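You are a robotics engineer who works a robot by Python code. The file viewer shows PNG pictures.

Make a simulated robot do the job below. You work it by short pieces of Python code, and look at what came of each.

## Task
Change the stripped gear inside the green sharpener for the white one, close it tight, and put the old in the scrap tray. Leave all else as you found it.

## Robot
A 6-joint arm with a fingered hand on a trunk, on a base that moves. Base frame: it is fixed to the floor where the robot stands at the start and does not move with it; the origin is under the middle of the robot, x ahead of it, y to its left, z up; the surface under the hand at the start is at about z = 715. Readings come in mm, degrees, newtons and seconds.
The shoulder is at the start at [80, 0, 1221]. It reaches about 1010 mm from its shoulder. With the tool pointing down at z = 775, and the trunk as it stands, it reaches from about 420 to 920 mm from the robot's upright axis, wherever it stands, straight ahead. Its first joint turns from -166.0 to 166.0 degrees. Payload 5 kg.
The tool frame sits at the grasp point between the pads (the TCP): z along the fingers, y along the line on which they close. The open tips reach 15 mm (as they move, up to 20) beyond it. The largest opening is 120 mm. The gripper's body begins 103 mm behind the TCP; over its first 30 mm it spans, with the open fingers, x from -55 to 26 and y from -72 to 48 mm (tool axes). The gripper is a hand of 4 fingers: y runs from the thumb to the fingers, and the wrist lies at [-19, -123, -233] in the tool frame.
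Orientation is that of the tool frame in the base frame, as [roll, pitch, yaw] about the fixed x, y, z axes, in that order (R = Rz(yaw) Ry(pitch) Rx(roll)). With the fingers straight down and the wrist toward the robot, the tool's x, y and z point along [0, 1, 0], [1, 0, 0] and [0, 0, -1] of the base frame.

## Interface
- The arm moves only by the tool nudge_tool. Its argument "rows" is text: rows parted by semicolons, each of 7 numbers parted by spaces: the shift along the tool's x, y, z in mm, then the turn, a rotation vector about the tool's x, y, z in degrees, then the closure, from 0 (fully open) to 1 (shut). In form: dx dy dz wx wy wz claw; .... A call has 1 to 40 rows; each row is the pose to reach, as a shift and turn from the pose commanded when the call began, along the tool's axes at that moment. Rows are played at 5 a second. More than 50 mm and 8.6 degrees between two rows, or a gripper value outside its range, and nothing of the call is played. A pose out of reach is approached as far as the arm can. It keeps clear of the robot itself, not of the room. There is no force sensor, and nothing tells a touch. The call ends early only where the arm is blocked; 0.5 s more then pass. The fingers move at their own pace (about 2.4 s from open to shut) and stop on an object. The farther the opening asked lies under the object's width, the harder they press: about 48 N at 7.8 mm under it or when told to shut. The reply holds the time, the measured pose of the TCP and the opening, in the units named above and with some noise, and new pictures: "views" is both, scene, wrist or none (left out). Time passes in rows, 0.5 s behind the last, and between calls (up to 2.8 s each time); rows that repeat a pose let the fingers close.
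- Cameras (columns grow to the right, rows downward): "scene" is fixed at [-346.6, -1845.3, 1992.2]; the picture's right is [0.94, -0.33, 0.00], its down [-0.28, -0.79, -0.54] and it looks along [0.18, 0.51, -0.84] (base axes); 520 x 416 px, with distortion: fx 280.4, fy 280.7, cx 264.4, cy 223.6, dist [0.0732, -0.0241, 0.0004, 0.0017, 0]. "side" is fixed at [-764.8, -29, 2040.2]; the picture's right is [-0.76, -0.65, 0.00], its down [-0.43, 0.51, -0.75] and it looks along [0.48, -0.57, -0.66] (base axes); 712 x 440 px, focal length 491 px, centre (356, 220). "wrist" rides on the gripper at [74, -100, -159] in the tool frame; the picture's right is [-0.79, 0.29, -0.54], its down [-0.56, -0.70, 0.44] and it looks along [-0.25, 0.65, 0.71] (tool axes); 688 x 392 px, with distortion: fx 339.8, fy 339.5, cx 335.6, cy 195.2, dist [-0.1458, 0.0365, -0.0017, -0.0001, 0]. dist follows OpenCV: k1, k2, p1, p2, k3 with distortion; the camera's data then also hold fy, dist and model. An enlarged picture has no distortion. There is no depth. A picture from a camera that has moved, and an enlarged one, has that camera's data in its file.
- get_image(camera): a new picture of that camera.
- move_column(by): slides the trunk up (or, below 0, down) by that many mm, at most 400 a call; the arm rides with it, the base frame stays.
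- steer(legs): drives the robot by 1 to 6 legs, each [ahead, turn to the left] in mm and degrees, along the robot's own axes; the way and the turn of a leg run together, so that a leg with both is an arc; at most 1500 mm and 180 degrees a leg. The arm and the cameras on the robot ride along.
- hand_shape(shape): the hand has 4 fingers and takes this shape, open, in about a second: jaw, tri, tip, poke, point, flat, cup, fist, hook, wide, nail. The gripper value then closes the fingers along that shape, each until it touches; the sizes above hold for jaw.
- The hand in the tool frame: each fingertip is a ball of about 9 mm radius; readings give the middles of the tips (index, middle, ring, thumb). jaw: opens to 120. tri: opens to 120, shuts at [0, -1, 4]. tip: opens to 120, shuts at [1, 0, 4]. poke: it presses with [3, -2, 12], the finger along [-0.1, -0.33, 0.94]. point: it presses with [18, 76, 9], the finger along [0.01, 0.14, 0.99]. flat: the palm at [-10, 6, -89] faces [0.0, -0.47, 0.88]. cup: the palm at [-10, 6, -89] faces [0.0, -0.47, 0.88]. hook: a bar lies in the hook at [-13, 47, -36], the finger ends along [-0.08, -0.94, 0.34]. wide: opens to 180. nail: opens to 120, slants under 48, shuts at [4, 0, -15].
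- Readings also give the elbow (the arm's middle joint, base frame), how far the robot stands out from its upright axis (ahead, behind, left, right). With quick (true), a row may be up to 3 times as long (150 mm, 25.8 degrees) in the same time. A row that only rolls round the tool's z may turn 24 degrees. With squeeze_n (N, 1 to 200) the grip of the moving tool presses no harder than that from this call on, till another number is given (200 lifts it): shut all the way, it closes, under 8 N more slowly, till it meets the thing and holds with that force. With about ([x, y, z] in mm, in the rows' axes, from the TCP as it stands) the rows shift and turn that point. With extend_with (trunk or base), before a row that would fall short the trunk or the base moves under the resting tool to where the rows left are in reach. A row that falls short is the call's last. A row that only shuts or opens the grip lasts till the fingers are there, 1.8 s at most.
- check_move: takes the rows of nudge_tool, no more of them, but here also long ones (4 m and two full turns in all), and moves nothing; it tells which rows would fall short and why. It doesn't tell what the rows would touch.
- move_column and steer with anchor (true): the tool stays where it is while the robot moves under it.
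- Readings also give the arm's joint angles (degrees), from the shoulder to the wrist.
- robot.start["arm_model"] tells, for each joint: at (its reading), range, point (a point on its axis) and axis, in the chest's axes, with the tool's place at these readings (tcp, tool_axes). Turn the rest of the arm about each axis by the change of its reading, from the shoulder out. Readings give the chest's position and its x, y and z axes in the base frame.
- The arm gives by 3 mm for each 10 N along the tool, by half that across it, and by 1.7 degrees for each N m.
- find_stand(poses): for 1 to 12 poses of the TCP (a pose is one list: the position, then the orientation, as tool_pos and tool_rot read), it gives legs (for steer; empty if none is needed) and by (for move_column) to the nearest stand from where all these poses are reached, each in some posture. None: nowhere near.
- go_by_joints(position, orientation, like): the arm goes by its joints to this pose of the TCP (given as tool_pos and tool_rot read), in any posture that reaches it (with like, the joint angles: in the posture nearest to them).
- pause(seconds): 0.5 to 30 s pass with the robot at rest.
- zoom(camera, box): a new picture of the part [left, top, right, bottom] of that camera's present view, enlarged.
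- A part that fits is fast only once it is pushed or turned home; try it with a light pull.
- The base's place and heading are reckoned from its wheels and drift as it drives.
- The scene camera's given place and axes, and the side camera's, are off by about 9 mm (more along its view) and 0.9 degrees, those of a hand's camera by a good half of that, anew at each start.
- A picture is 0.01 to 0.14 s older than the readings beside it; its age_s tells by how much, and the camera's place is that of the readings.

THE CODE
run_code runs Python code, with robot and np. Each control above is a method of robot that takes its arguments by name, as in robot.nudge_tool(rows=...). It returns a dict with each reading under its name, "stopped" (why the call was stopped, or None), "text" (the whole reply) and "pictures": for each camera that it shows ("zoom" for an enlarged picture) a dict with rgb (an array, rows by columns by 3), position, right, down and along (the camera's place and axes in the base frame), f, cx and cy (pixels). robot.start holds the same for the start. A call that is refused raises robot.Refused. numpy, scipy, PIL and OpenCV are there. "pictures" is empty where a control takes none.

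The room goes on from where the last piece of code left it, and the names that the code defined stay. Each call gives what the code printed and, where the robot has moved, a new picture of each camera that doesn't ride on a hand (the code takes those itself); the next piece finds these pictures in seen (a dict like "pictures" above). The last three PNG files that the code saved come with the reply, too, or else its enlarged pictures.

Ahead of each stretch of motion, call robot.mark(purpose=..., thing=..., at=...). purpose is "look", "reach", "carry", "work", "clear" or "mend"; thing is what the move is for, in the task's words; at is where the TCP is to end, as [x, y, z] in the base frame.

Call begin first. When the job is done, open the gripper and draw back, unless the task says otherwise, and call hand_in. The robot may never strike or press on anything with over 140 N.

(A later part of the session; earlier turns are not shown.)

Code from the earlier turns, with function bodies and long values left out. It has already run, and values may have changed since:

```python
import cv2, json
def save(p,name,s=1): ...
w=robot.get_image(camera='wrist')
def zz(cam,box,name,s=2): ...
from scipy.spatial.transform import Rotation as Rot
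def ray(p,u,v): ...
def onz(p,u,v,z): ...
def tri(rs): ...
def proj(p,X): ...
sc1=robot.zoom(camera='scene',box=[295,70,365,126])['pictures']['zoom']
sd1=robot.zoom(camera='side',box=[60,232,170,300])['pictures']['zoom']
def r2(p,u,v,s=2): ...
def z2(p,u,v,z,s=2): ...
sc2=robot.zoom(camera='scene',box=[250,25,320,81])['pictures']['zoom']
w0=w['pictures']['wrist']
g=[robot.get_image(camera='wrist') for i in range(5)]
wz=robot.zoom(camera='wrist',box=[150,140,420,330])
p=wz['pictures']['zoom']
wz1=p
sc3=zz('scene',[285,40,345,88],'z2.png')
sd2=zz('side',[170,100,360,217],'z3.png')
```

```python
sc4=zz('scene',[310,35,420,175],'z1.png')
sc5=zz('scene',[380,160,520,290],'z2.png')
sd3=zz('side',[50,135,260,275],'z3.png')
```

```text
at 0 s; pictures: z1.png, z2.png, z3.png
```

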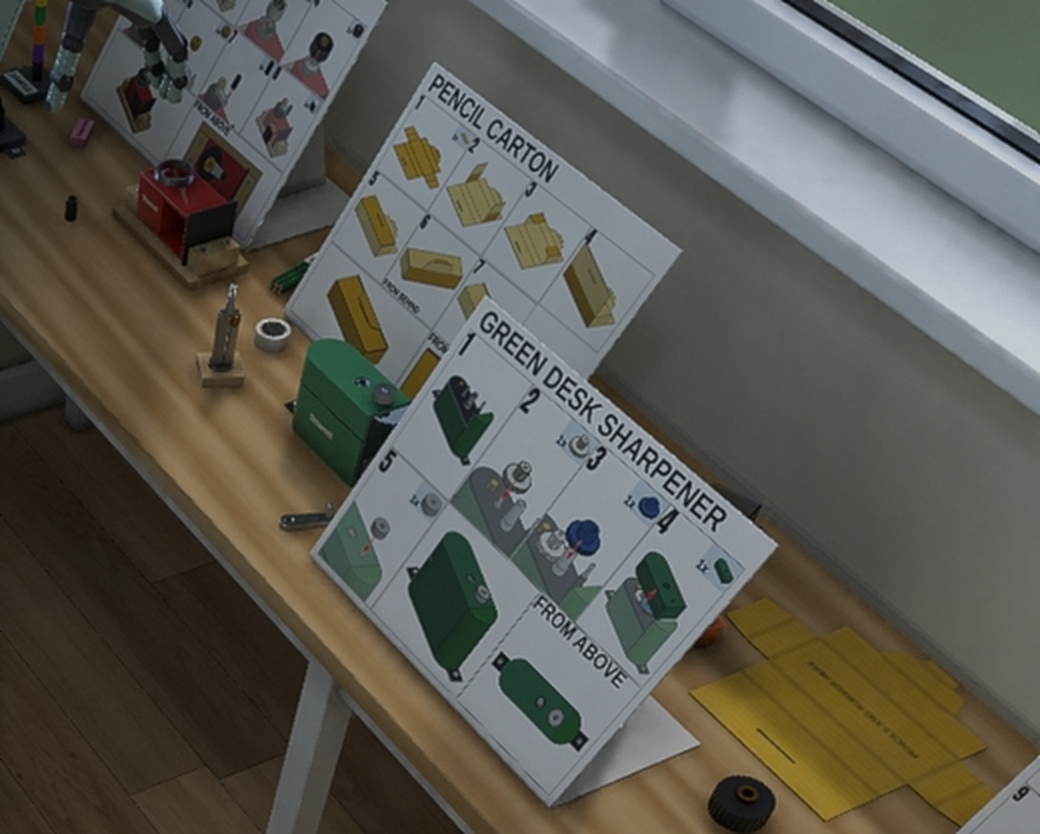

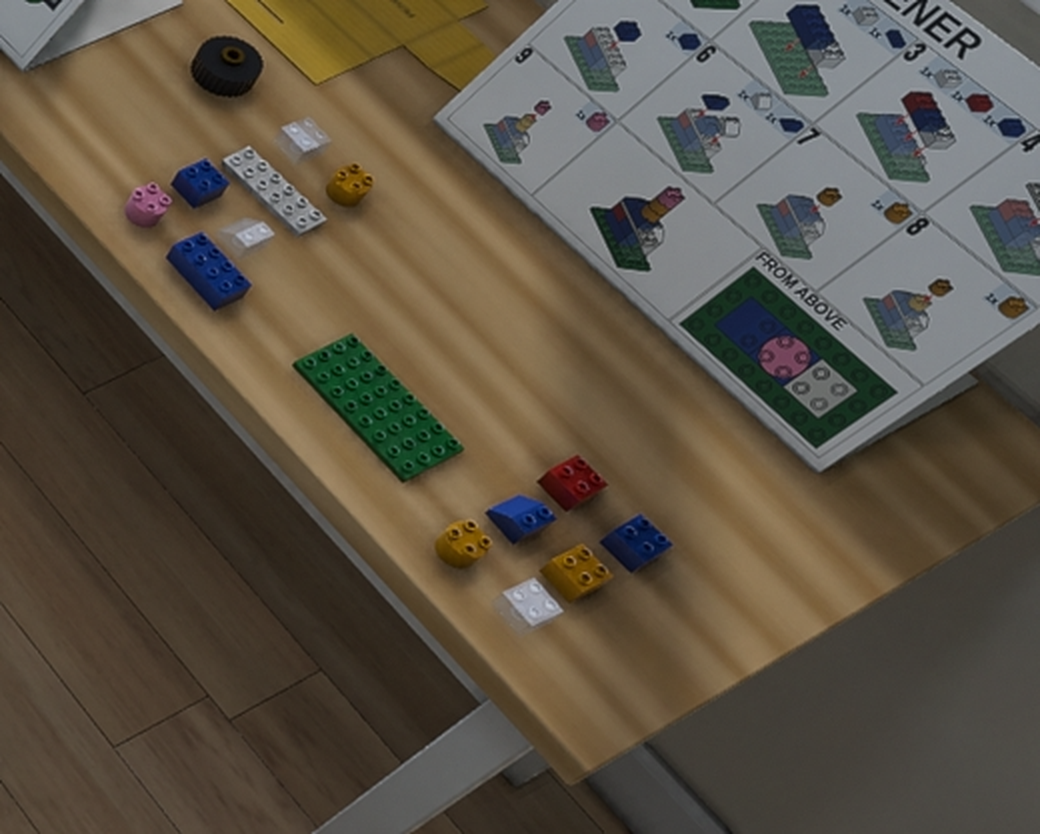

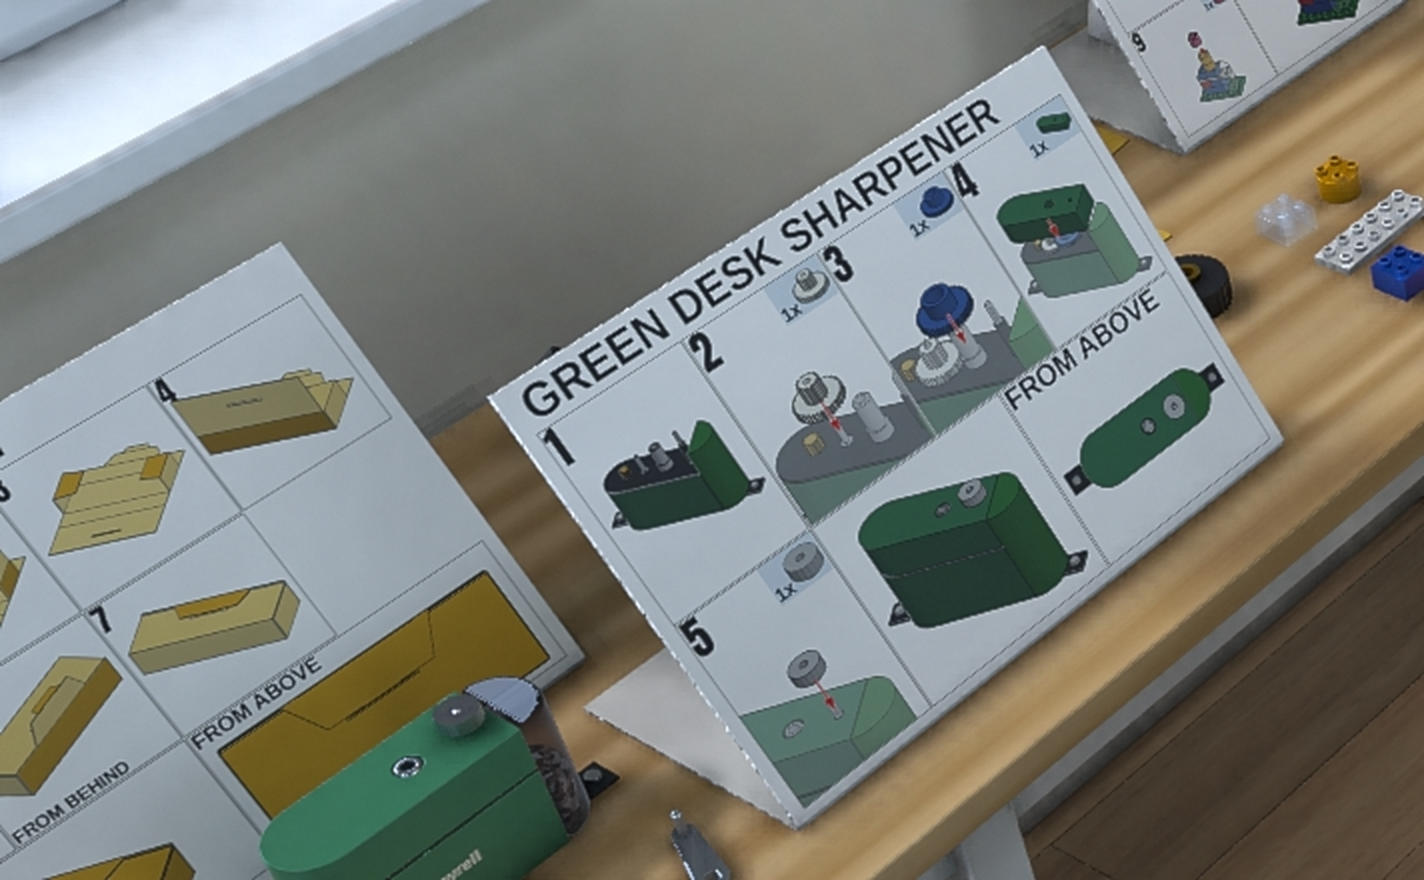

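```python
from scipy.optimize import least_squares
def pose(r): return np.array(r['tool_pos'],float),Rot.from_euler('xyz',r['tool_rot'],degrees=True).as_matrix()
P0,R0=pose(robot.start)
def adj(p,c):
    q=dict(p); Rm=np.stack([p['right'],p['down'],p['along']],1)
    u,_,vt=np.linalg.svd(Rm); Rm=u@vt
    q['position']=np.array(p['position'])+Rm@c[:3]
    Rn=Rm@Rot.from_rotvec(np.radians(c[3:6])).as_matrix()
    q['right'],q['down'],q['along']=Rn[:,0],Rn[:,1],Rn[:,2]
    return q
S,D,W=0,1,2
obs={
'nut':[(S,sc1,696,467),(D,sd1,702,209)],'hole':[(S,sc1,642,448),(D,sd1,604,322)],
'cpin':[(S,sc1,566,750),(D,sd1,1156,420)],'chole':[(S,sc1,462,787),(D,sd1,1229,549)],
'lidc':[(S,sc1,660,532),(D,sd1,836,246)],'basec':[(S,sc1,615,704),(D,sd1,937,476)],'cutter':[(S,sc1,326,212),(D,sd1,22,814)],
'gTL':[(S,sc4,486,296),(D,sd3,488,398)],'gTR':[(S,sc4,777,546),(D,sd3,1044,45)],'gBL':[(S,sc4,311,555),(D,sd3,795,824)],'gBR':[(S,sc4,551,803),(D,sd3,1282,440)],
'cTR':[(S,sc4,682,250),(D,sd3,281,242)],
'tBL':[(S,sc5,434,120),(D,sd2,450,443)],'tBR':[(S,sc5,819,471),(D,sd2,865,157)],'corner':[(S,sc5,575,783),(D,sd2,1366,243)],
'pink':[(S,sc5,151,196),(D,sd2,785,606)],'yel':[(S,sc5,469,537),(D,sd2,1157,316)],
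'knob':[(S,sc3,91,505),(W,wz1,224,630)],'rbase':[(S,sc3,207,531),(W,wz1,381,485)],'ring':[(S,sc3,387,419),(W,wz1,775,342)],
'redc':[(S,sc3,290,432),(W,wz1,624,410)],'crBL':[(S,sc3,118,209),(W,w0,37,131)],'fa':[(S,sc3,462,339),(W,wz1,581,3)],'fa2':[(S,sc3,598,461),(W,wz1,893,180)],
'fac':[(S,sc3,488,405),(W,wz1,663,96)],'n4':[(S,sc3,818,48),(W,w0,831,121)],
'thumb':[(S,sc3,41,233)],'index':[(W,wz1,932,208)],'middle':[(W,wz1,1026,275),(S,sc3,364,199)],'ringf':[(S,sc3,388,210)],
}
ft=np.array(robot.start['fingertips'])
known={'index':P0+R0@ft[0],'middle':P0+R0@ft[1],'ringf':P0+R0@ft[2],'thumb':P0+R0@ft[3]}
zk={'basec':715,'corner':715,'gBL':718,'gBR':718,'tBL':718,'tBR':718,'crBL':718}
names=list(obs)
X0=[known[n] if n in known else tri([r2(p,u,v) for _,p,u,v in obs[n]])[0] for n in names]
def res(x):
    C=x[:18].reshape(3,6);X=x[18:].reshape(-1,3);r=[]
    for i,n in enumerate(names):
        for c,p,u,v in obs[n]:
            r+=list((proj(adj(p,C[c]),X[i])[0]-[(u+.5)/2-.5,(v+.5)/2-.5])/(1.0 if n not in known else 2))
        if n in known: r+=list((X[i]-known[n])/1.)
        if n in zk: r.append((X[i][2]-zk[n])/3)
    for c,k in zip(C,[1,1,.55]): r+=list(c[:3]/(6*k))+list(c[3:]/(.6*k))
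    return np.array(r)
s=least_squares(res,np.r_[np.zeros(18),np.ravel(X0)],loss='soft_l1')
CAL=s.x[:18].reshape(3,6); print(np.round(CAL,2).tolist(), s.cost)
PT=dict(zip(names,s.x[18:].reshape(-1,3)))
for n in names: print(n,PT[n],[np.round(proj(adj(p,CAL[c]),PT[n])[0]*2+.5-[u,v],1).tolist() for c,p,u,v in obs[n]])
print('gear',z2(adj(sc2,CAL[0]),351,648,718),'cTL',z2(adj(sc4,CAL[0]),435,62,PT['cTR'][2]),'cBL',z2(adj(sc4,CAL[0]),284,314,718),'cBR',z2(adj(sd3,CAL[1]),583,655,718))
print('orange',z2(adj(sc4,CAL[0]),706,645,715),'edge',z2(adj(sc4,CAL[0]),0,290,715),z2(adj(sc4,CAL[0]),490,833,715))
```

```text
[[4.19, -0.57, 0.45, -0.5, -0.28, -0.04], [-2.0, 0.74, -6.01, 0.04, -0.24, 0.45], [5.59, -4.63, 3.13, 0.46, 0.31, 0.2]] 21.98170388725395
nut [ 698.2 -410.9  821.5] [[-0.3, 0.4], [-0.2, -0.3]]
hole [ 692.9 -374.7  809.1] [[0.0, -0.0], [0.0, 0.0]]
cpin [ 619.9 -475.2  738. ] [[-0.2, 0.2], [-0.1, -0.2]]
chole [ 575.9 -465.8  722.9] [[0.6, -0.6], [0.3, 0.4]]
lidc [ 672.7 -431.4  807.8] [[-0.9, 1.1], [-0.6, -0.7]]
basec [ 672.1 -430.4  716.3] [[-0.9, 1.7], [-0.7, -0.6]]
cutter [ 619.5 -188.   830.4] [[1.9, -2.8], [0.8, 1.1]]
gTL [ 724.1 -501.6  979. ] [[-0.3, 0.4], [-0.2, -0.2]]
gTR [ 779.7 -919.4  979.1] [[0.0, -0.0], [0.0, 0.0]]
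gBL [ 577.9 -521.7  719. ] [[1.8, -1.0], [0.6, 1.0]]
gBR [ 632.3 -937.   719.2] [[-1.2, 2.7], [-1.1, -0.7]]
cTR [ 950.1 -500.3  981. ] [[-0.1, 0.1], [-0.0, -0.1]]
tBL [  955.5 -1115.6   717.7] [[1.2, -1.8], [0.9, 1.0]]
tBR [ 1011.2 -1530.8   718. ] [[0.0, -0.1], [0.0, 0.1]]
corner [  664.2 -1674.3   713.3] [[2.4, -13.7], [4.3, 1.5]]
pink [  646.1 -1119.2   735.6] [[-1.0, 1.0], [-0.6, -0.7]]
yel [  694.  -1493.    733.8] [[-1.1, 1.1], [-0.9, -1.0]]
knob [574.9 184.9 740.4] [[0.3, -0.1], [-0.1, 0.1]]
rbase [626.9 173.1 724.5] [[-2.8, 0.5], [0.6, -0.7]]
ring [681.6 113.2 796.3] [[-0.7, 0.4], [0.3, -0.4]]
redc [648.1 137.5 784.7] [[1.7, -0.7], [-0.5, 0.7]]
crBL [700.4 456.6 718.7] [[0.0, 0.3], [-0.0, -0.2]]
fa [762.4 203.8 771.4] [[-0.2, 0.1], [0.1, -0.1]]
fa2 [778.8  92.7 770.5] [[-0.1, 0.1], [0.0, -0.1]]
fac [761.1 168.4 759.8] [[-0.2, 0.2], [0.1, -0.2]]
n4 [863.6 110.5 921.6] [[0.1, -0.3], [-0.2, 0.4]]
thumb [515.3 117.8 903.1] [[5.9, -2.8]]
index [651.9 125.7 900.9] [[0.8, 1.0]]
middle [653.1 103.  899.8] [[-1.2, -0.3], [0.1, -1.3]]
ringf [654.1  81.5 904.8] [[0.4, -0.1]]
gear [468.5 269.4 718. ] cTL [892.6 -83.4 981. ] cBL [ 744.2 -104.2  718. ] cBR [ 807.1 -520.9  718. ]
orange [ 909.6 -787.9  715. ] edge [431.1  66.7 715. ] [ 561.8 -946.1  715. ]
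at 0 s; pictures: none, as the robot has not moved
```

```python
am=robot.start['arm_model']
AT=np.array(am['at']);RG=np.array(am['range']);AP=np.array(am['point']);AX=np.array(am['axis'],float)
TC=np.array(am['tcp']);TA=np.array(am['tool_axes']).T
def fk(q,chest=np.array([0,0,1220.6]),head=0):
    R=np.eye(3);t=np.zeros(3);pts=[]
    for i in range(7):
        pts.append(R@AP[i]+t)
        if i==2: continue
        Ri=Rot.from_rotvec(AX[i]/np.linalg.norm(AX[i])*np.radians(q[i]-AT[i])).as_matrix()
        t=R@(AP[i]-Ri@AP[i])+t;R=R@Ri
    H=Rot.from_euler('z',head,degrees=True).as_matrix()
    return H@(R@TC+t)+chest,H@R@TA,np.array(pts)@H.T+chest
def RD(yaw): return Rot.from_euler('xyz',[180,0,yaw],degrees=True).as_matrix()
idx=[0,1,3,4,5,6]
def ik(p,R,q0,chest,head=0):
    def f(x):
        q=np.zeros(7);q[idx]=x;a,b,_=fk(q,chest,head)
        return np.r_[a-p,300*Rot.from_matrix(b@R.T).as_rotvec()]
    s=least_squares(f,np.clip(np.array(q0)[idx],RG[idx,0]+.01,RG[idx,1]-.01),bounds=(RG[idx,0],RG[idx,1]),max_nfev=60)
    q=np.zeros(7);q[idx]=s.x;return q,np.linalg.norm(s.fun)
print(fk(AT)[0],fk(AT)[2])
for h in [0,150,300]:
    ch=np.array([0,0,1220.6+h]);print('trunk',h)
    for ys in [range(90,-91,-20),range(110,191,20)]:
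        q=AT
        for y in ys:
            q,e=ik(np.array([698,-411,820]),RD(y),q,ch);print(y,q,round(e,1),fk(q,ch)[2][3])
```

```text
[583.5 118.1 905.6] [[  79.9    0.  1325.7]
 [  79.9    0.  1220.7]
 [ 125.9   11.9 1108.1]
 [ 267.6   48.6  860.6]
 [ 351.6   70.3  936.7]
 [ 460.6   98.6 1138.6]
 [ 502.7   98.6 1082.7]]
trunk 0
90 [ 41.   47.    0.   63.4  23.5 -81.5 -38.5] 0.0 [ 324.4 -212.5  971.1]
70 [ 38.   42.6   0.   72.   10.9 -79.1 -16.6] 0.0 [ 319.5 -187.   947.1]
50 [ 34.2  40.9   0.   75.2  -3.6 -79.3   5.4] 0.0 [ 324.7 -166.   938.2]
30 [ 30.2  41.9   0.   73.3 -17.6 -82.4  27. ] 0.0 [ 339.7 -151.2  943.4]
10 [ 26.9  45.5   0.   66.2 -28.8 -87.7  48. ] 0.0 [ 363.2 -143.9  963.2]
-10 [ 24.8  52.1   0.   53.1 -35.7 -93.5  69.2] 0.0 [ 393.2 -144.7 1001.3]
-30 [ 24.   64.6   0.   27.2 -36.9 -95.   93.7] 0.0 [ 431.1 -156.3 1081.1]
-50 [ 24.4  72.2   0.   11.9 -33.2 -96.8 114.7] 26.5 [ 443.6 -165.2 1132.9]
-70 [  25.7   72.9    0.    11.9  -26.9 -103.3  131.1] 55.0 [ 440.7 -173.9 1137.9]
-90 [  27.8   73.6    0.    11.9  -18.  -108.1  148.6] 78.1 [ 435.2 -186.9 1142.9]
110 [ 42.8  54.5   0.   48.3  32.5 -84.7 -60.6] 0.0 [ 339.6 -240.3 1015.6]
130 [ 43.3  71.7   0.   11.9  37.2 -80.4 -88.5] 3.4 [ 370.3 -273.2 1129.8]
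150 [  42.6   72.3    0.    11.9   35.8  -88.6 -104.2] 34.4 [ 374.3 -270.3 1134.1]
170 [  41.1   73.1    0.    11.9   31.5  -96.2 -119.9] 61.7 [ 382.2 -263.2 1139.2]
190 [  38.9   73.8    0.    11.9   24.6 -102.8 -136.5] 82.9 [ 392.7 -252.1 1144. ]
trunk 150
90 [ 41.   46.    0.   39.9  27.3 -59.3 -49.5] 0.0 [ 321.3 -209.8 1115.8]
70 [ 38.   39.4   0.   52.5  12.8 -56.9 -21.6] 0.0 [ 307.1 -177.4 1080.6]
50 [ 34.2  37.1   0.   56.7  -4.2 -57.    7. ] 0.0 [ 308.6 -155.1 1069.1]
30 [ 30.2  38.4   0.   54.3 -20.  -61.   34.6] 0.0 [ 324.7 -142.5 1075.7]
10 [ 26.9  43.7   0.   44.3 -31.5 -67.1  60.1] 0.0 [ 355.8 -140.1 1103.3]
-10 [ 24.8  59.6   0.   11.9 -39.4 -66.3  89.9] 2.0 [ 416.4 -155.6 1198. ]
-30 [ 24.3  60.5   0.   11.9 -37.4 -75.7 105.7] 31.8 [ 420.2 -153.5 1203.7]
-50 [ 24.7  61.5   0.   11.9 -32.6 -83.6 120.6] 61.4 [ 421.7 -157.3 1210.4]
-70 [ 26.   62.5   0.   11.9 -25.6 -90.1 135.7] 87.9 [ 420.7 -166.2 1217.4]
-90 [ 28.   63.5   0.   11.9 -16.8 -94.6 151.6] 109.3 [ 417.  -178.9 1223.5]
110 [ 42.7  59.8   0.   11.9  38.5 -58.  -79.5] 9.6 [ 352.9 -251.7 1199.4]
130 [ 42.9  60.7   0.   11.9  38.9 -67.3 -96. ] 39.7 [ 353.7 -254.8 1205.4]
150 [  42.3   61.8    0.    11.9   36.1  -75.9 -110.9] 68.7 [ 358.9 -253.6 1212.3]
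170 [  40.8   62.8    0.    11.9   30.8  -83.5 -125.7] 94.1 [ 367.5 -248.2 1219.1]
190 [  38.7   63.7    0.    11.9   23.5  -89.8 -141.1] 113.8 [ 378.2 -238.8 1224.9]
trunk 300
90 [ 40.3  48.2   0.   11.9  40.4 -33.1 -68.6] 48.1 [ 331.2 -212.7 1278.1]
70 [ 37.6  47.4   0.   11.9  24.7 -23.5 -36.9] 30.3 [ 337.8 -198.9 1273.4]
50 [ 34.1  47.    0.   11.9 -10.2 -21.   14.2] 22.5 [ 348.3 -181.8 1271.4]
30 [ 30.5  47.2   0.   11.9 -36.2 -29.   56.8] 27.2 [ 360.2 -164.8 1272.6]
10 [ 27.6  47.9   0.   11.9 -43.8 -40.6  81.2] 42.7 [ 370.8 -151.9 1276.7]
-10 [ 25.8  49.    0.   11.9 -43.3 -51.7  98. ] 65.3 [ 379.5 -144.8 1282.9]
-30 [ 25.1  50.3   0.   11.9 -39.2 -61.4 112.2] 91.1 [ 385.9 -143.5 1290.4]
-50 [ 25.4  51.6   0.   11.9 -33.  -69.4 125.7] 117.1 [ 389.9 -147.4 1298.4]
-70 [ 26.5  52.9   0.   11.9 -25.2 -75.7 139.5] 140.7 [ 391.3 -155.6 1306. ]
-90 [ 28.3  54.    0.   11.9 -16.2 -80.2 153.9] 159.7 [ 389.8 -167.1 1312.6]
110 [ 41.7  49.3   0.   11.9  43.8 -43.6 -88.3] 71.9 [ 329.2 -222.3 1284.7]
130 [  42.1   50.6    0.    11.9   42.   -53.5 -103.6] 98.0 [ 331.6 -227.6 1292.5]
150 [  41.6   52.     0.    11.9   37.6  -62.2 -117.5] 123.6 [ 337.6 -228.8 1300.4]
170 [  40.3   53.2    0.    11.9   31.2  -69.7 -131.2] 146.2 [ 346.3 -225.8 1307.9]
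190 [  38.3   54.2    0.    11.9   23.4  -75.8 -145.4] 163.7 [ 356.7 -218.9 1314. ]
at 0 s; pictures: none, as the robot has not moved
```

```python
from scipy.spatial.transform import Slerp
class St: pass
st=St(); st.p=np.array([583.7,118.1,905.5]); st.R=RD(90); st.c=0.; st.r=robot.start
LOG=[]
def mkrows(ps,Rs,cs):
    out=[]
    for p,R,c in zip(ps,Rs,cs):
        d=st.R.T@(p-st.p); w=Rot.from_matrix(st.R.T@R).as_rotvec(degrees=True)
        out.append(' '.join('%.3f'%x for x in [*d,*w,c]))
    return '; '.join(out)
def path(wps,v=40,wv=7.5,rnd=0,ease=True):
    # wps: (pos, yaw or R, claw); one smooth run through them
    P=[st.p];Rr=[st.R];C=[st.c]
    for p,R,c in wps:
        P.append(P[-1] if p is None else np.array(p,float)); Rr.append(Rr[-1] if R is None else (RD(R) if np.isscalar(R) else R)); C.append(C[-1] if c is None else c)
    vs=v if np.ndim(v) else [v]*len(wps)
    T=[0]
    for i in range(len(wps)):
        T.append(T[-1]+max(np.linalg.norm(P[i+1]-P[i])/vs[i],np.degrees(Rot.from_matrix(Rr[i].T@Rr[i+1]).magnitude())/wv,1e-3))
    T=np.array(T); L=T[-1]
    n=max(1,int(np.ceil(L+(1.5 if ease and L>1.5 else 0))))
    wt=np.ones(n)
    if ease and n>=4: wt[0]=.5;wt[-1]=.3;wt[-2]=.7
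    s=np.cumsum(wt)/wt.sum()*L; s=np.minimum(s,L)
    ps=np.stack([np.interp(s,T,np.array(P)[:,k]) for k in range(3)],1)
    for _ in range(rnd):
        e=np.vstack([st.p,ps]); ps[:-1]=.25*e[:-2]+.5*e[1:-1]+.25*e[2:]
    Rs=Slerp(T,Rot.from_matrix(np.array(Rr)))(s).as_matrix(); cs=np.interp(s,T,C)
    return list(ps),list(Rs),list(cs)
def show(r):
    print('t',r['time_s'],'pos',r['tool_pos'],'rot',r['tool_rot'],'open',r['opening'],'stop',r['stopped'],'| cmd',st.p,round(st.c,3)); print('   tips',r['fingertips'],'q',r['joint angles'],'chest',r['chest position'])
def play(ps,Rs,cs,**k):
    r=robot.nudge_tool(rows=mkrows(ps,Rs,cs),**k)
    st.p,st.R,st.c=np.array(ps[-1]),Rs[-1],cs[-1]; st.r=r; LOG.append((st.p.copy(),st.R.copy(),st.c,{a:b for a,b in r.items() if a!='pictures'})); show(r)
    if r['stopped']: print(r['text'])
    return r
def go(wps,v=40,wv=7.5,rnd=0,ease=True,**k): return play(*path(wps,v,wv,rnd,ease),**k)
VIEWS=[]
def snap(name='w.png'):
    p=robot.get_image(camera='wrist')['pictures']['wrist']
    p['meas']=pose(st.r); p['cmd']=(st.p.copy(),st.R.copy()); p['id']=len(VIEWS); p['r']={a:b for a,b in st.r.items() if a!='pictures'}
    VIEWS.append(p)
    if name: save(p,name,2)
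    print('view',p['id']); return p
w0['meas']=(P0,R0);w0['cmd']=(st.p.copy(),st.R.copy());w0['id']=0;VIEWS.append(w0)
robot.mark(purpose='reach',thing='thumb nut of the green sharpener',at=[698,-411,820])
r=robot.hand_shape(shape='tri'); st.r=r; show(r)
pl=path([([660,-250,903],40,.5)],v=42)
print(robot.check_move(rows=mkrows(*pl))['text'])
r=play(*pl); v1=snap()
```

```text
t 0.9 pos [584.2, 117.8, 905.3] rot [-180.0, -0.1, 90.1] open 118.4 stop None | cmd [583.7 118.1 905.5] 0.0
   tips [[10.9, 68.4, 3.7], [-11.2, 69.2, 5.6], [-32.7, -7.5, -63.5], [-0.2, -70.3, 1.6]] q [-14.5, 22.9, 0.0, 128.0, -9.6, -114.4, 7.7] chest [-0.4, 0.7, 1220.6]
every row is in reach
fingertips at the last pose, as now bent (base frame): [[712.0, -295.0, 899.0], [696.0, -310.0, 898.0], [630.0, -265.0, 966.0], [615.0, -196.0, 901.0]]
t 3.6 pos [660.8, -252.7, 903.3] rot [-179.9, -0.1, 40.0] open 53.0 stop None | cmd [ 660. -250.  903.] 0.5
   tips [[10.5, 34.0, 4.2], [-10.5, 34.8, 3.3], [-33.1, -8.3, -67.4], [1.5, -32.9, 3.1]] q [19.4, 34.5, 0.0, 104.1, -18.3, -105.0, 20.5] chest [-0.3, 0.6, 1220.6]
view 1
at 4 s; pictures: scene, side, w.png
```

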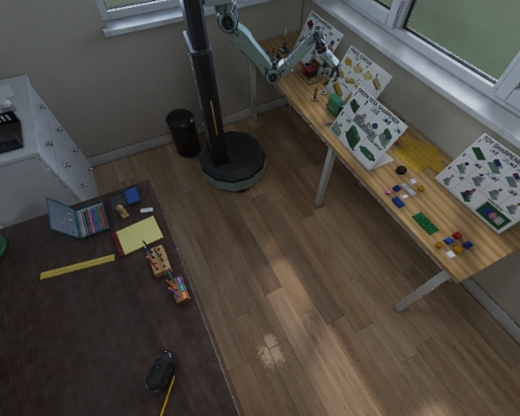

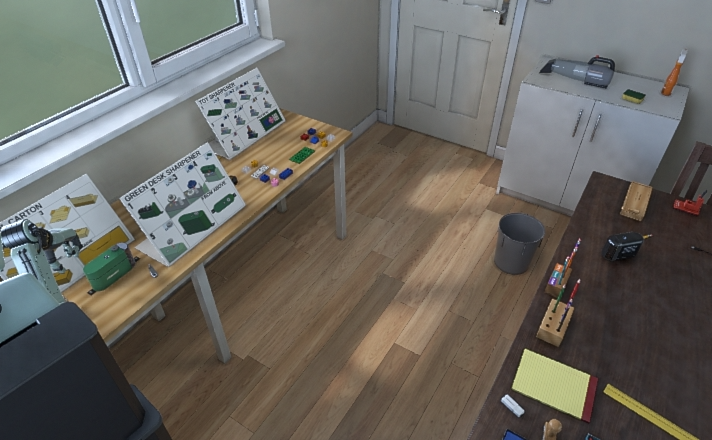

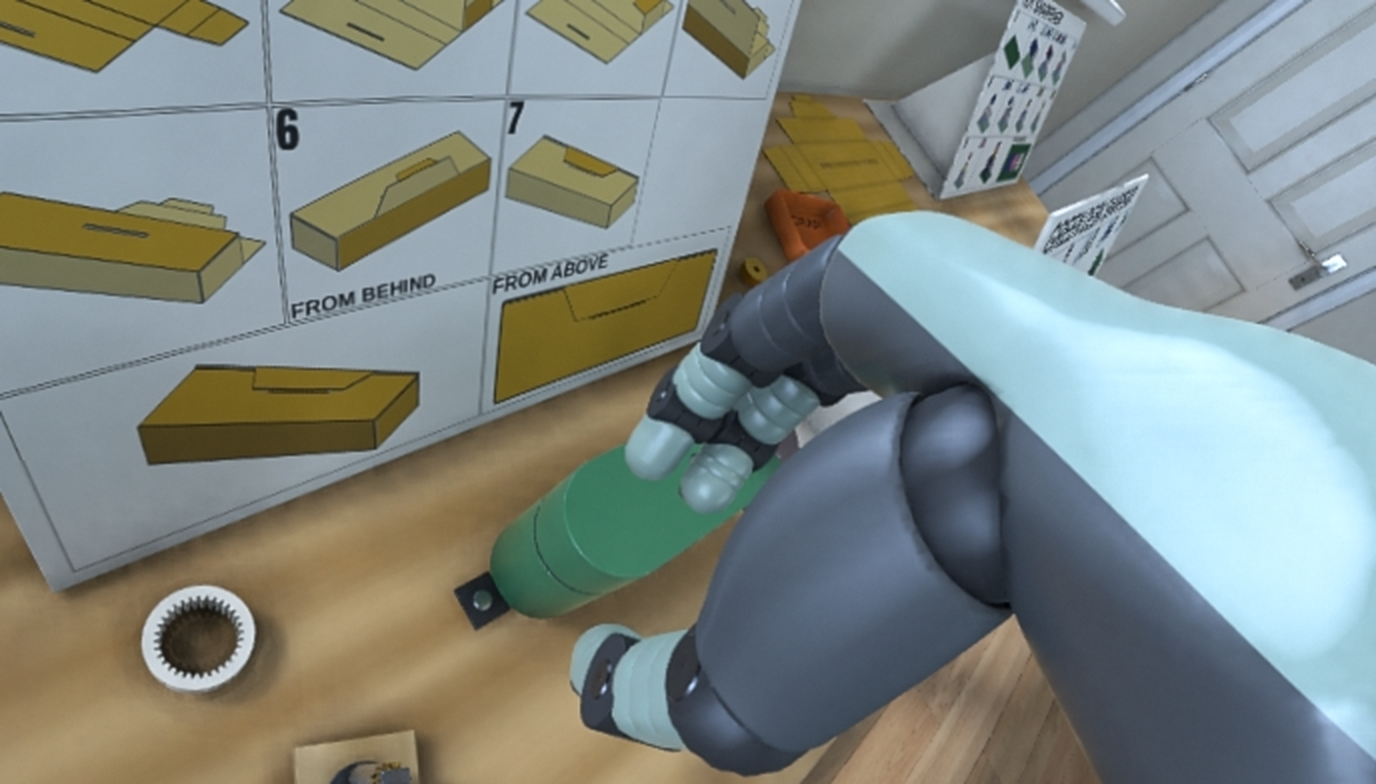

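```python
a=zz('wrist',[345,80,460,145],'z1.png')
b=zz('scene',[245,35,305,83],'z2.png')
c=zz('side',[0,205,160,305],'z3.png')
print(onz(adj(v1,CAL[2]),404,110,720), onz(adj(v1,CAL[2]),241,300,718), onz(adj(v1,CAL[2]),377,135,725))
```

```text
[ 917.6 -746.7  720. ] [ 681.  -273.4  718. ] [ 858.3 -609.8  725. ]
at 4 s; pictures: z1.png, z2.png, z3.png
```

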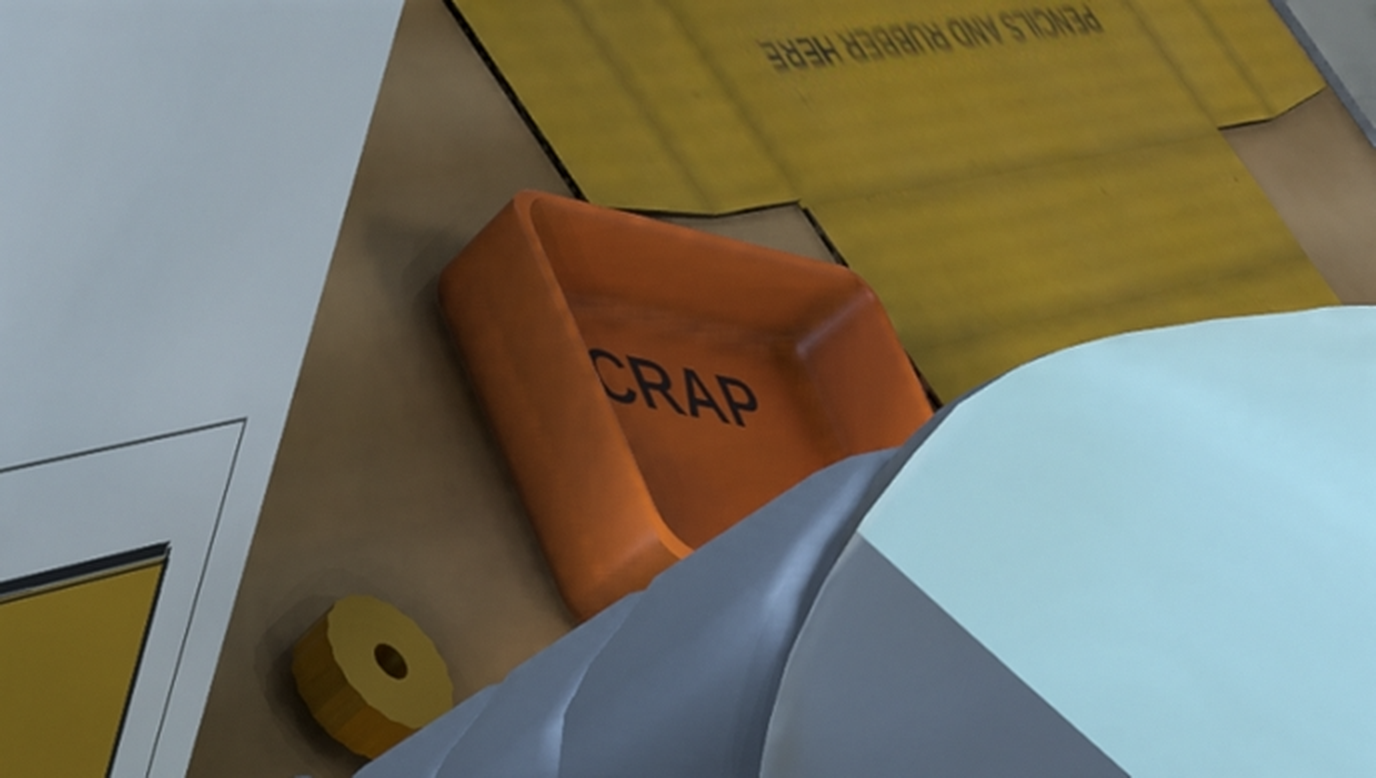

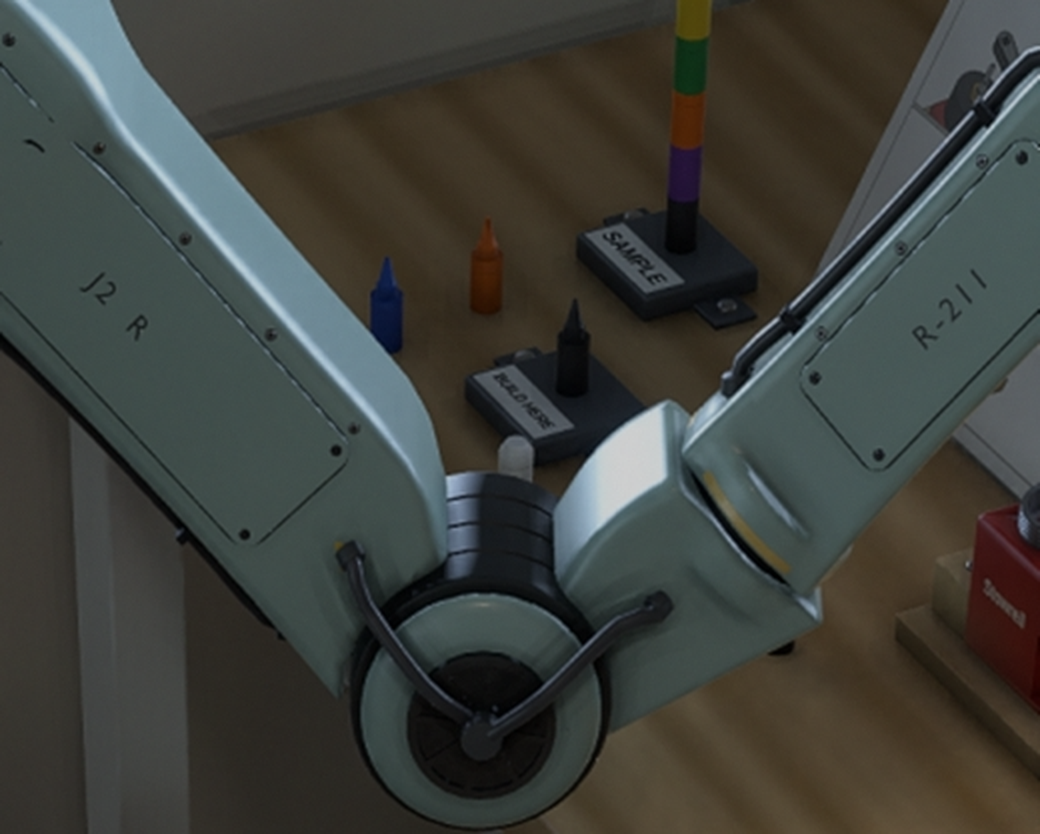

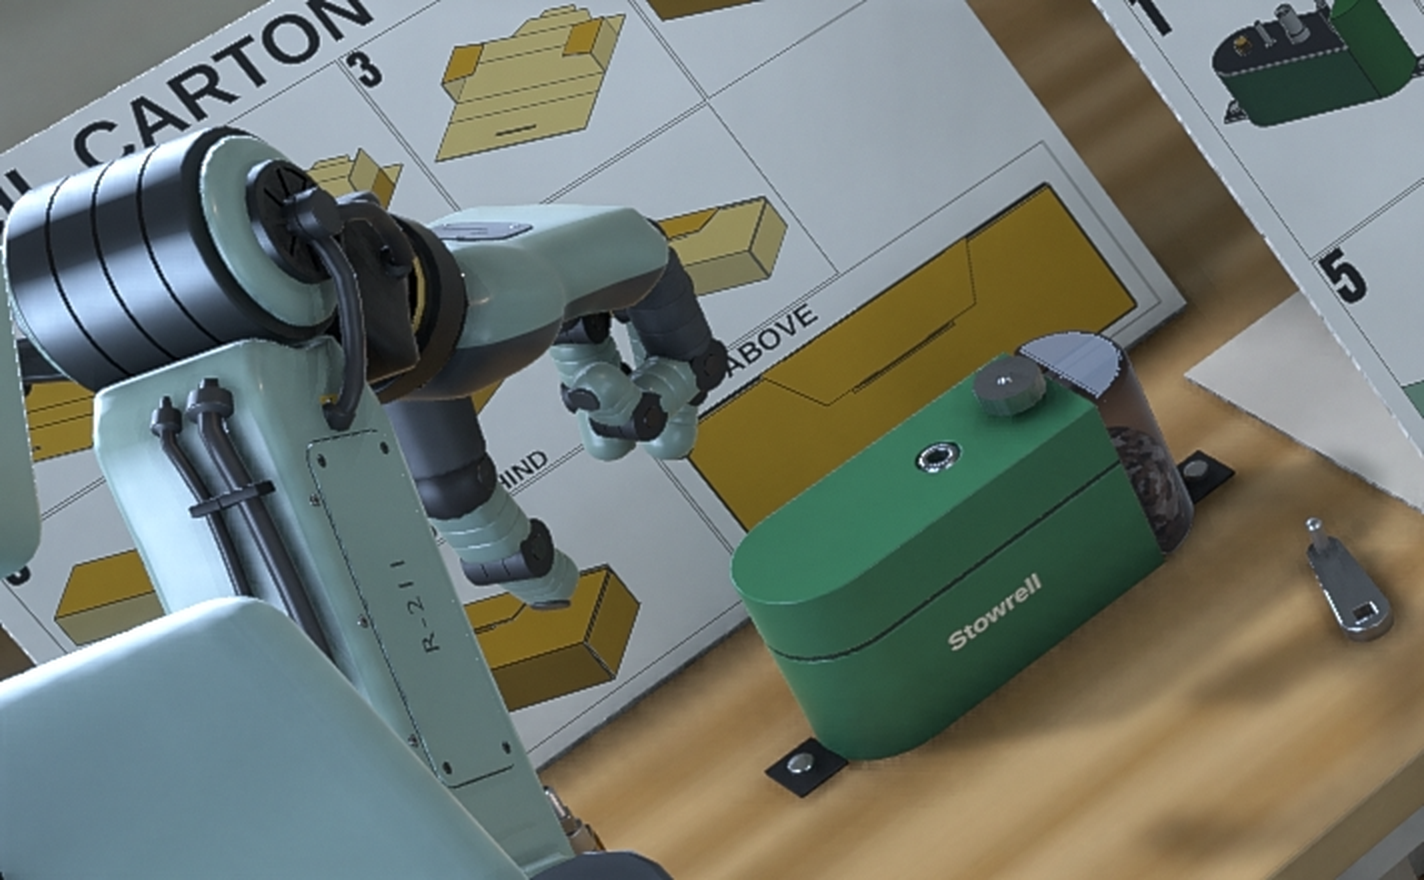

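```python
r=go([([698,-405,858],-10,.56)],v=30,wv=7.5); v2=snap()
c=zz('side',[40,205,200,305],'z3.png')
b=zz('scene',[300,55,380,119],'z2.png')
```

```text
t 6.0 pos [698.0, -405.2, 857.3] rot [-179.9, 0.2, -9.8] open 54.1 stop None | cmd [ 698. -405.  858.] 0.56
   tips [[11.1, 36.0, 4.9], [-11.1, 34.4, 5.4], [-33.3, -8.0, -65.0], [-0.1, -37.0, 3.0]] q [24.5, 53.2, 0.0, 57.5, -35.9, -98.2, 66.0] chest [-0.2, 0.3, 1220.6]
view 2
at 6 s; pictures: scene, side, w.png, z3.png, z2.png
```

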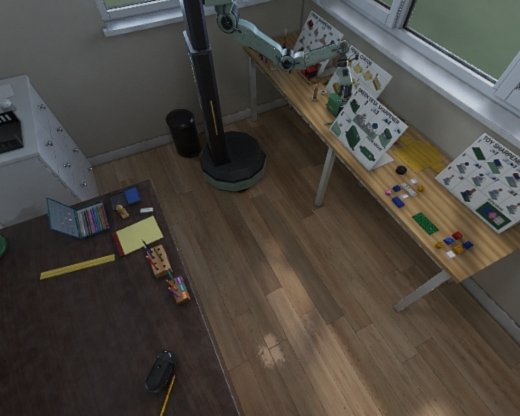

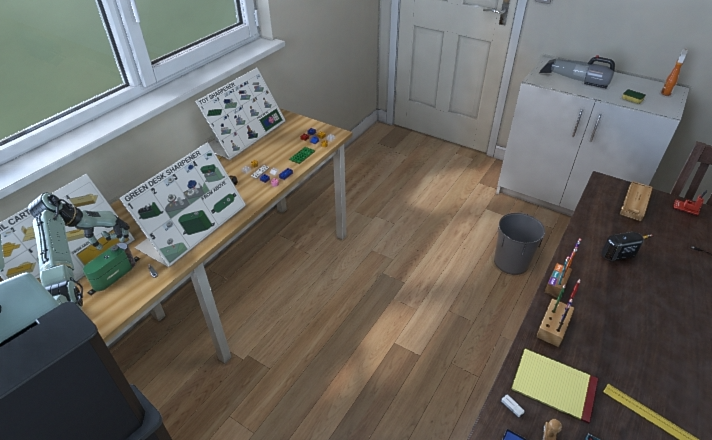

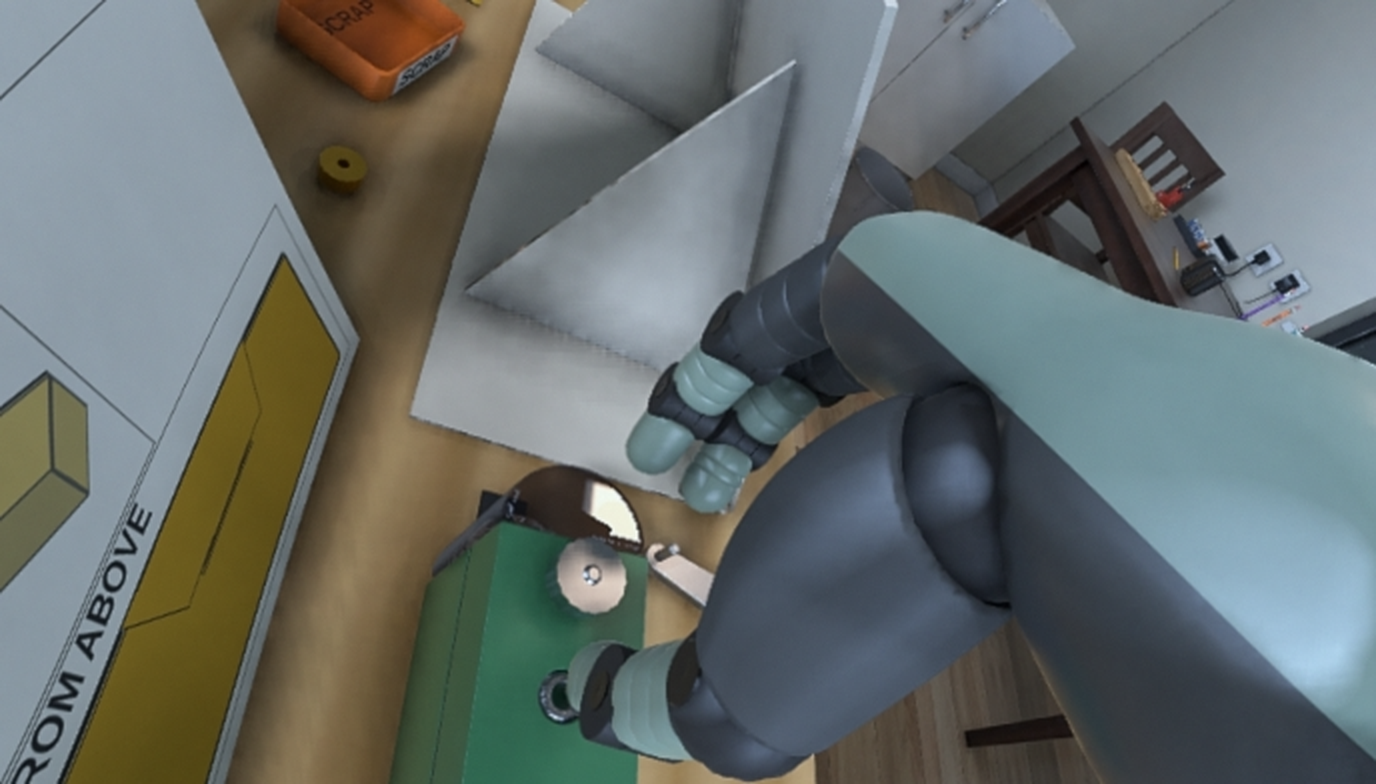

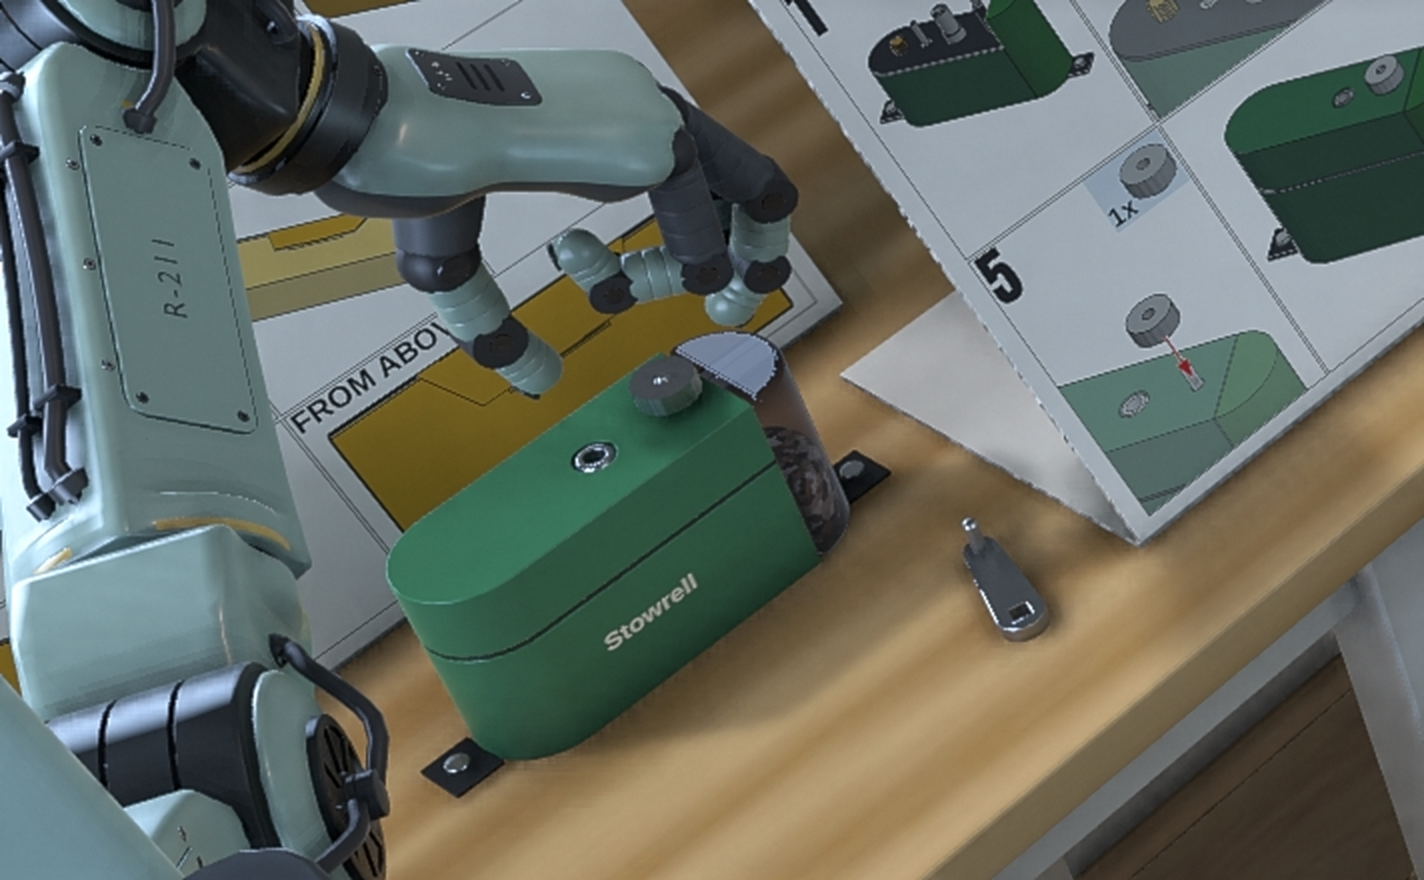

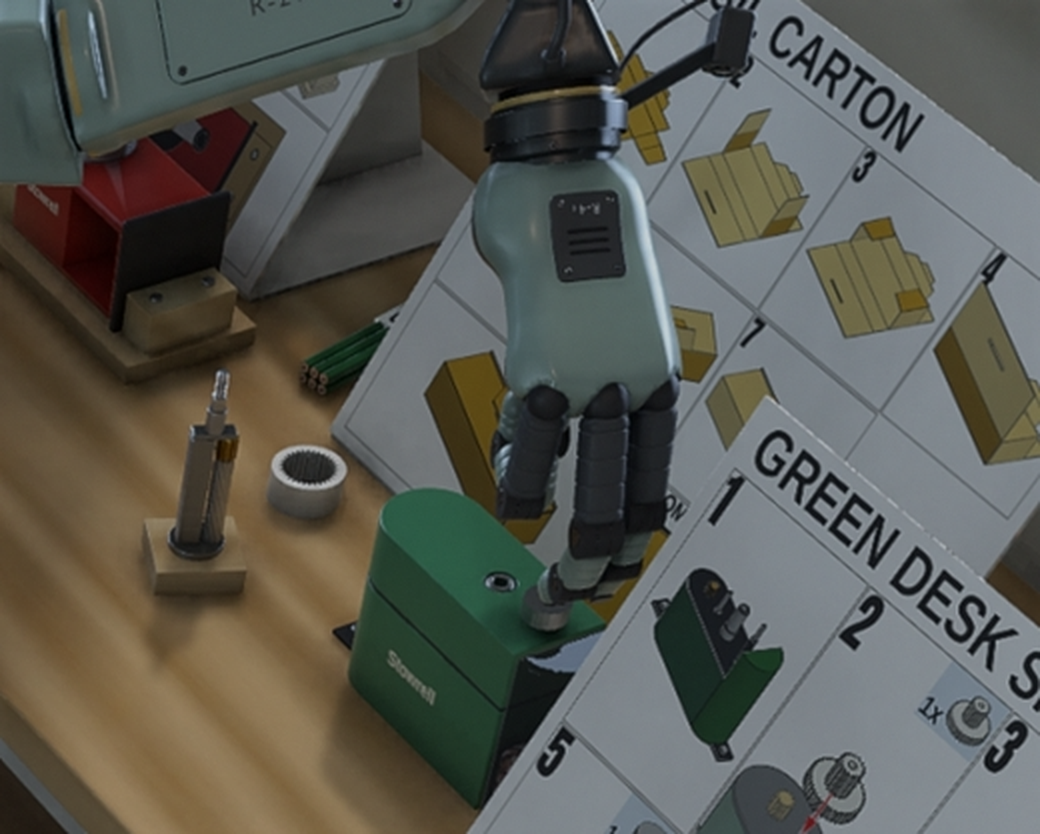

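```python
def wz(box,name,s=2):
    p=robot.zoom(camera='wrist',box=box)['pictures']['zoom']; p['meas']=pose(st.r); p['cmd']=(st.p.copy(),st.R.copy()); p['id']=len(VIEWS)-1
    if name: save(p,name,s)
    return p
n2=wz([245,250,345,307],'z1.png')
n2b=wz([200,200,400,392],'z2.png')
sd4=zz('side',[85,225,155,268],'z3.png')
print(n2['f'],n2b['f'],sd4['f'])
```

```text
2200.2 634.0 4996.0
at 6 s; pictures: z1.png, z2.png, z3.png
```

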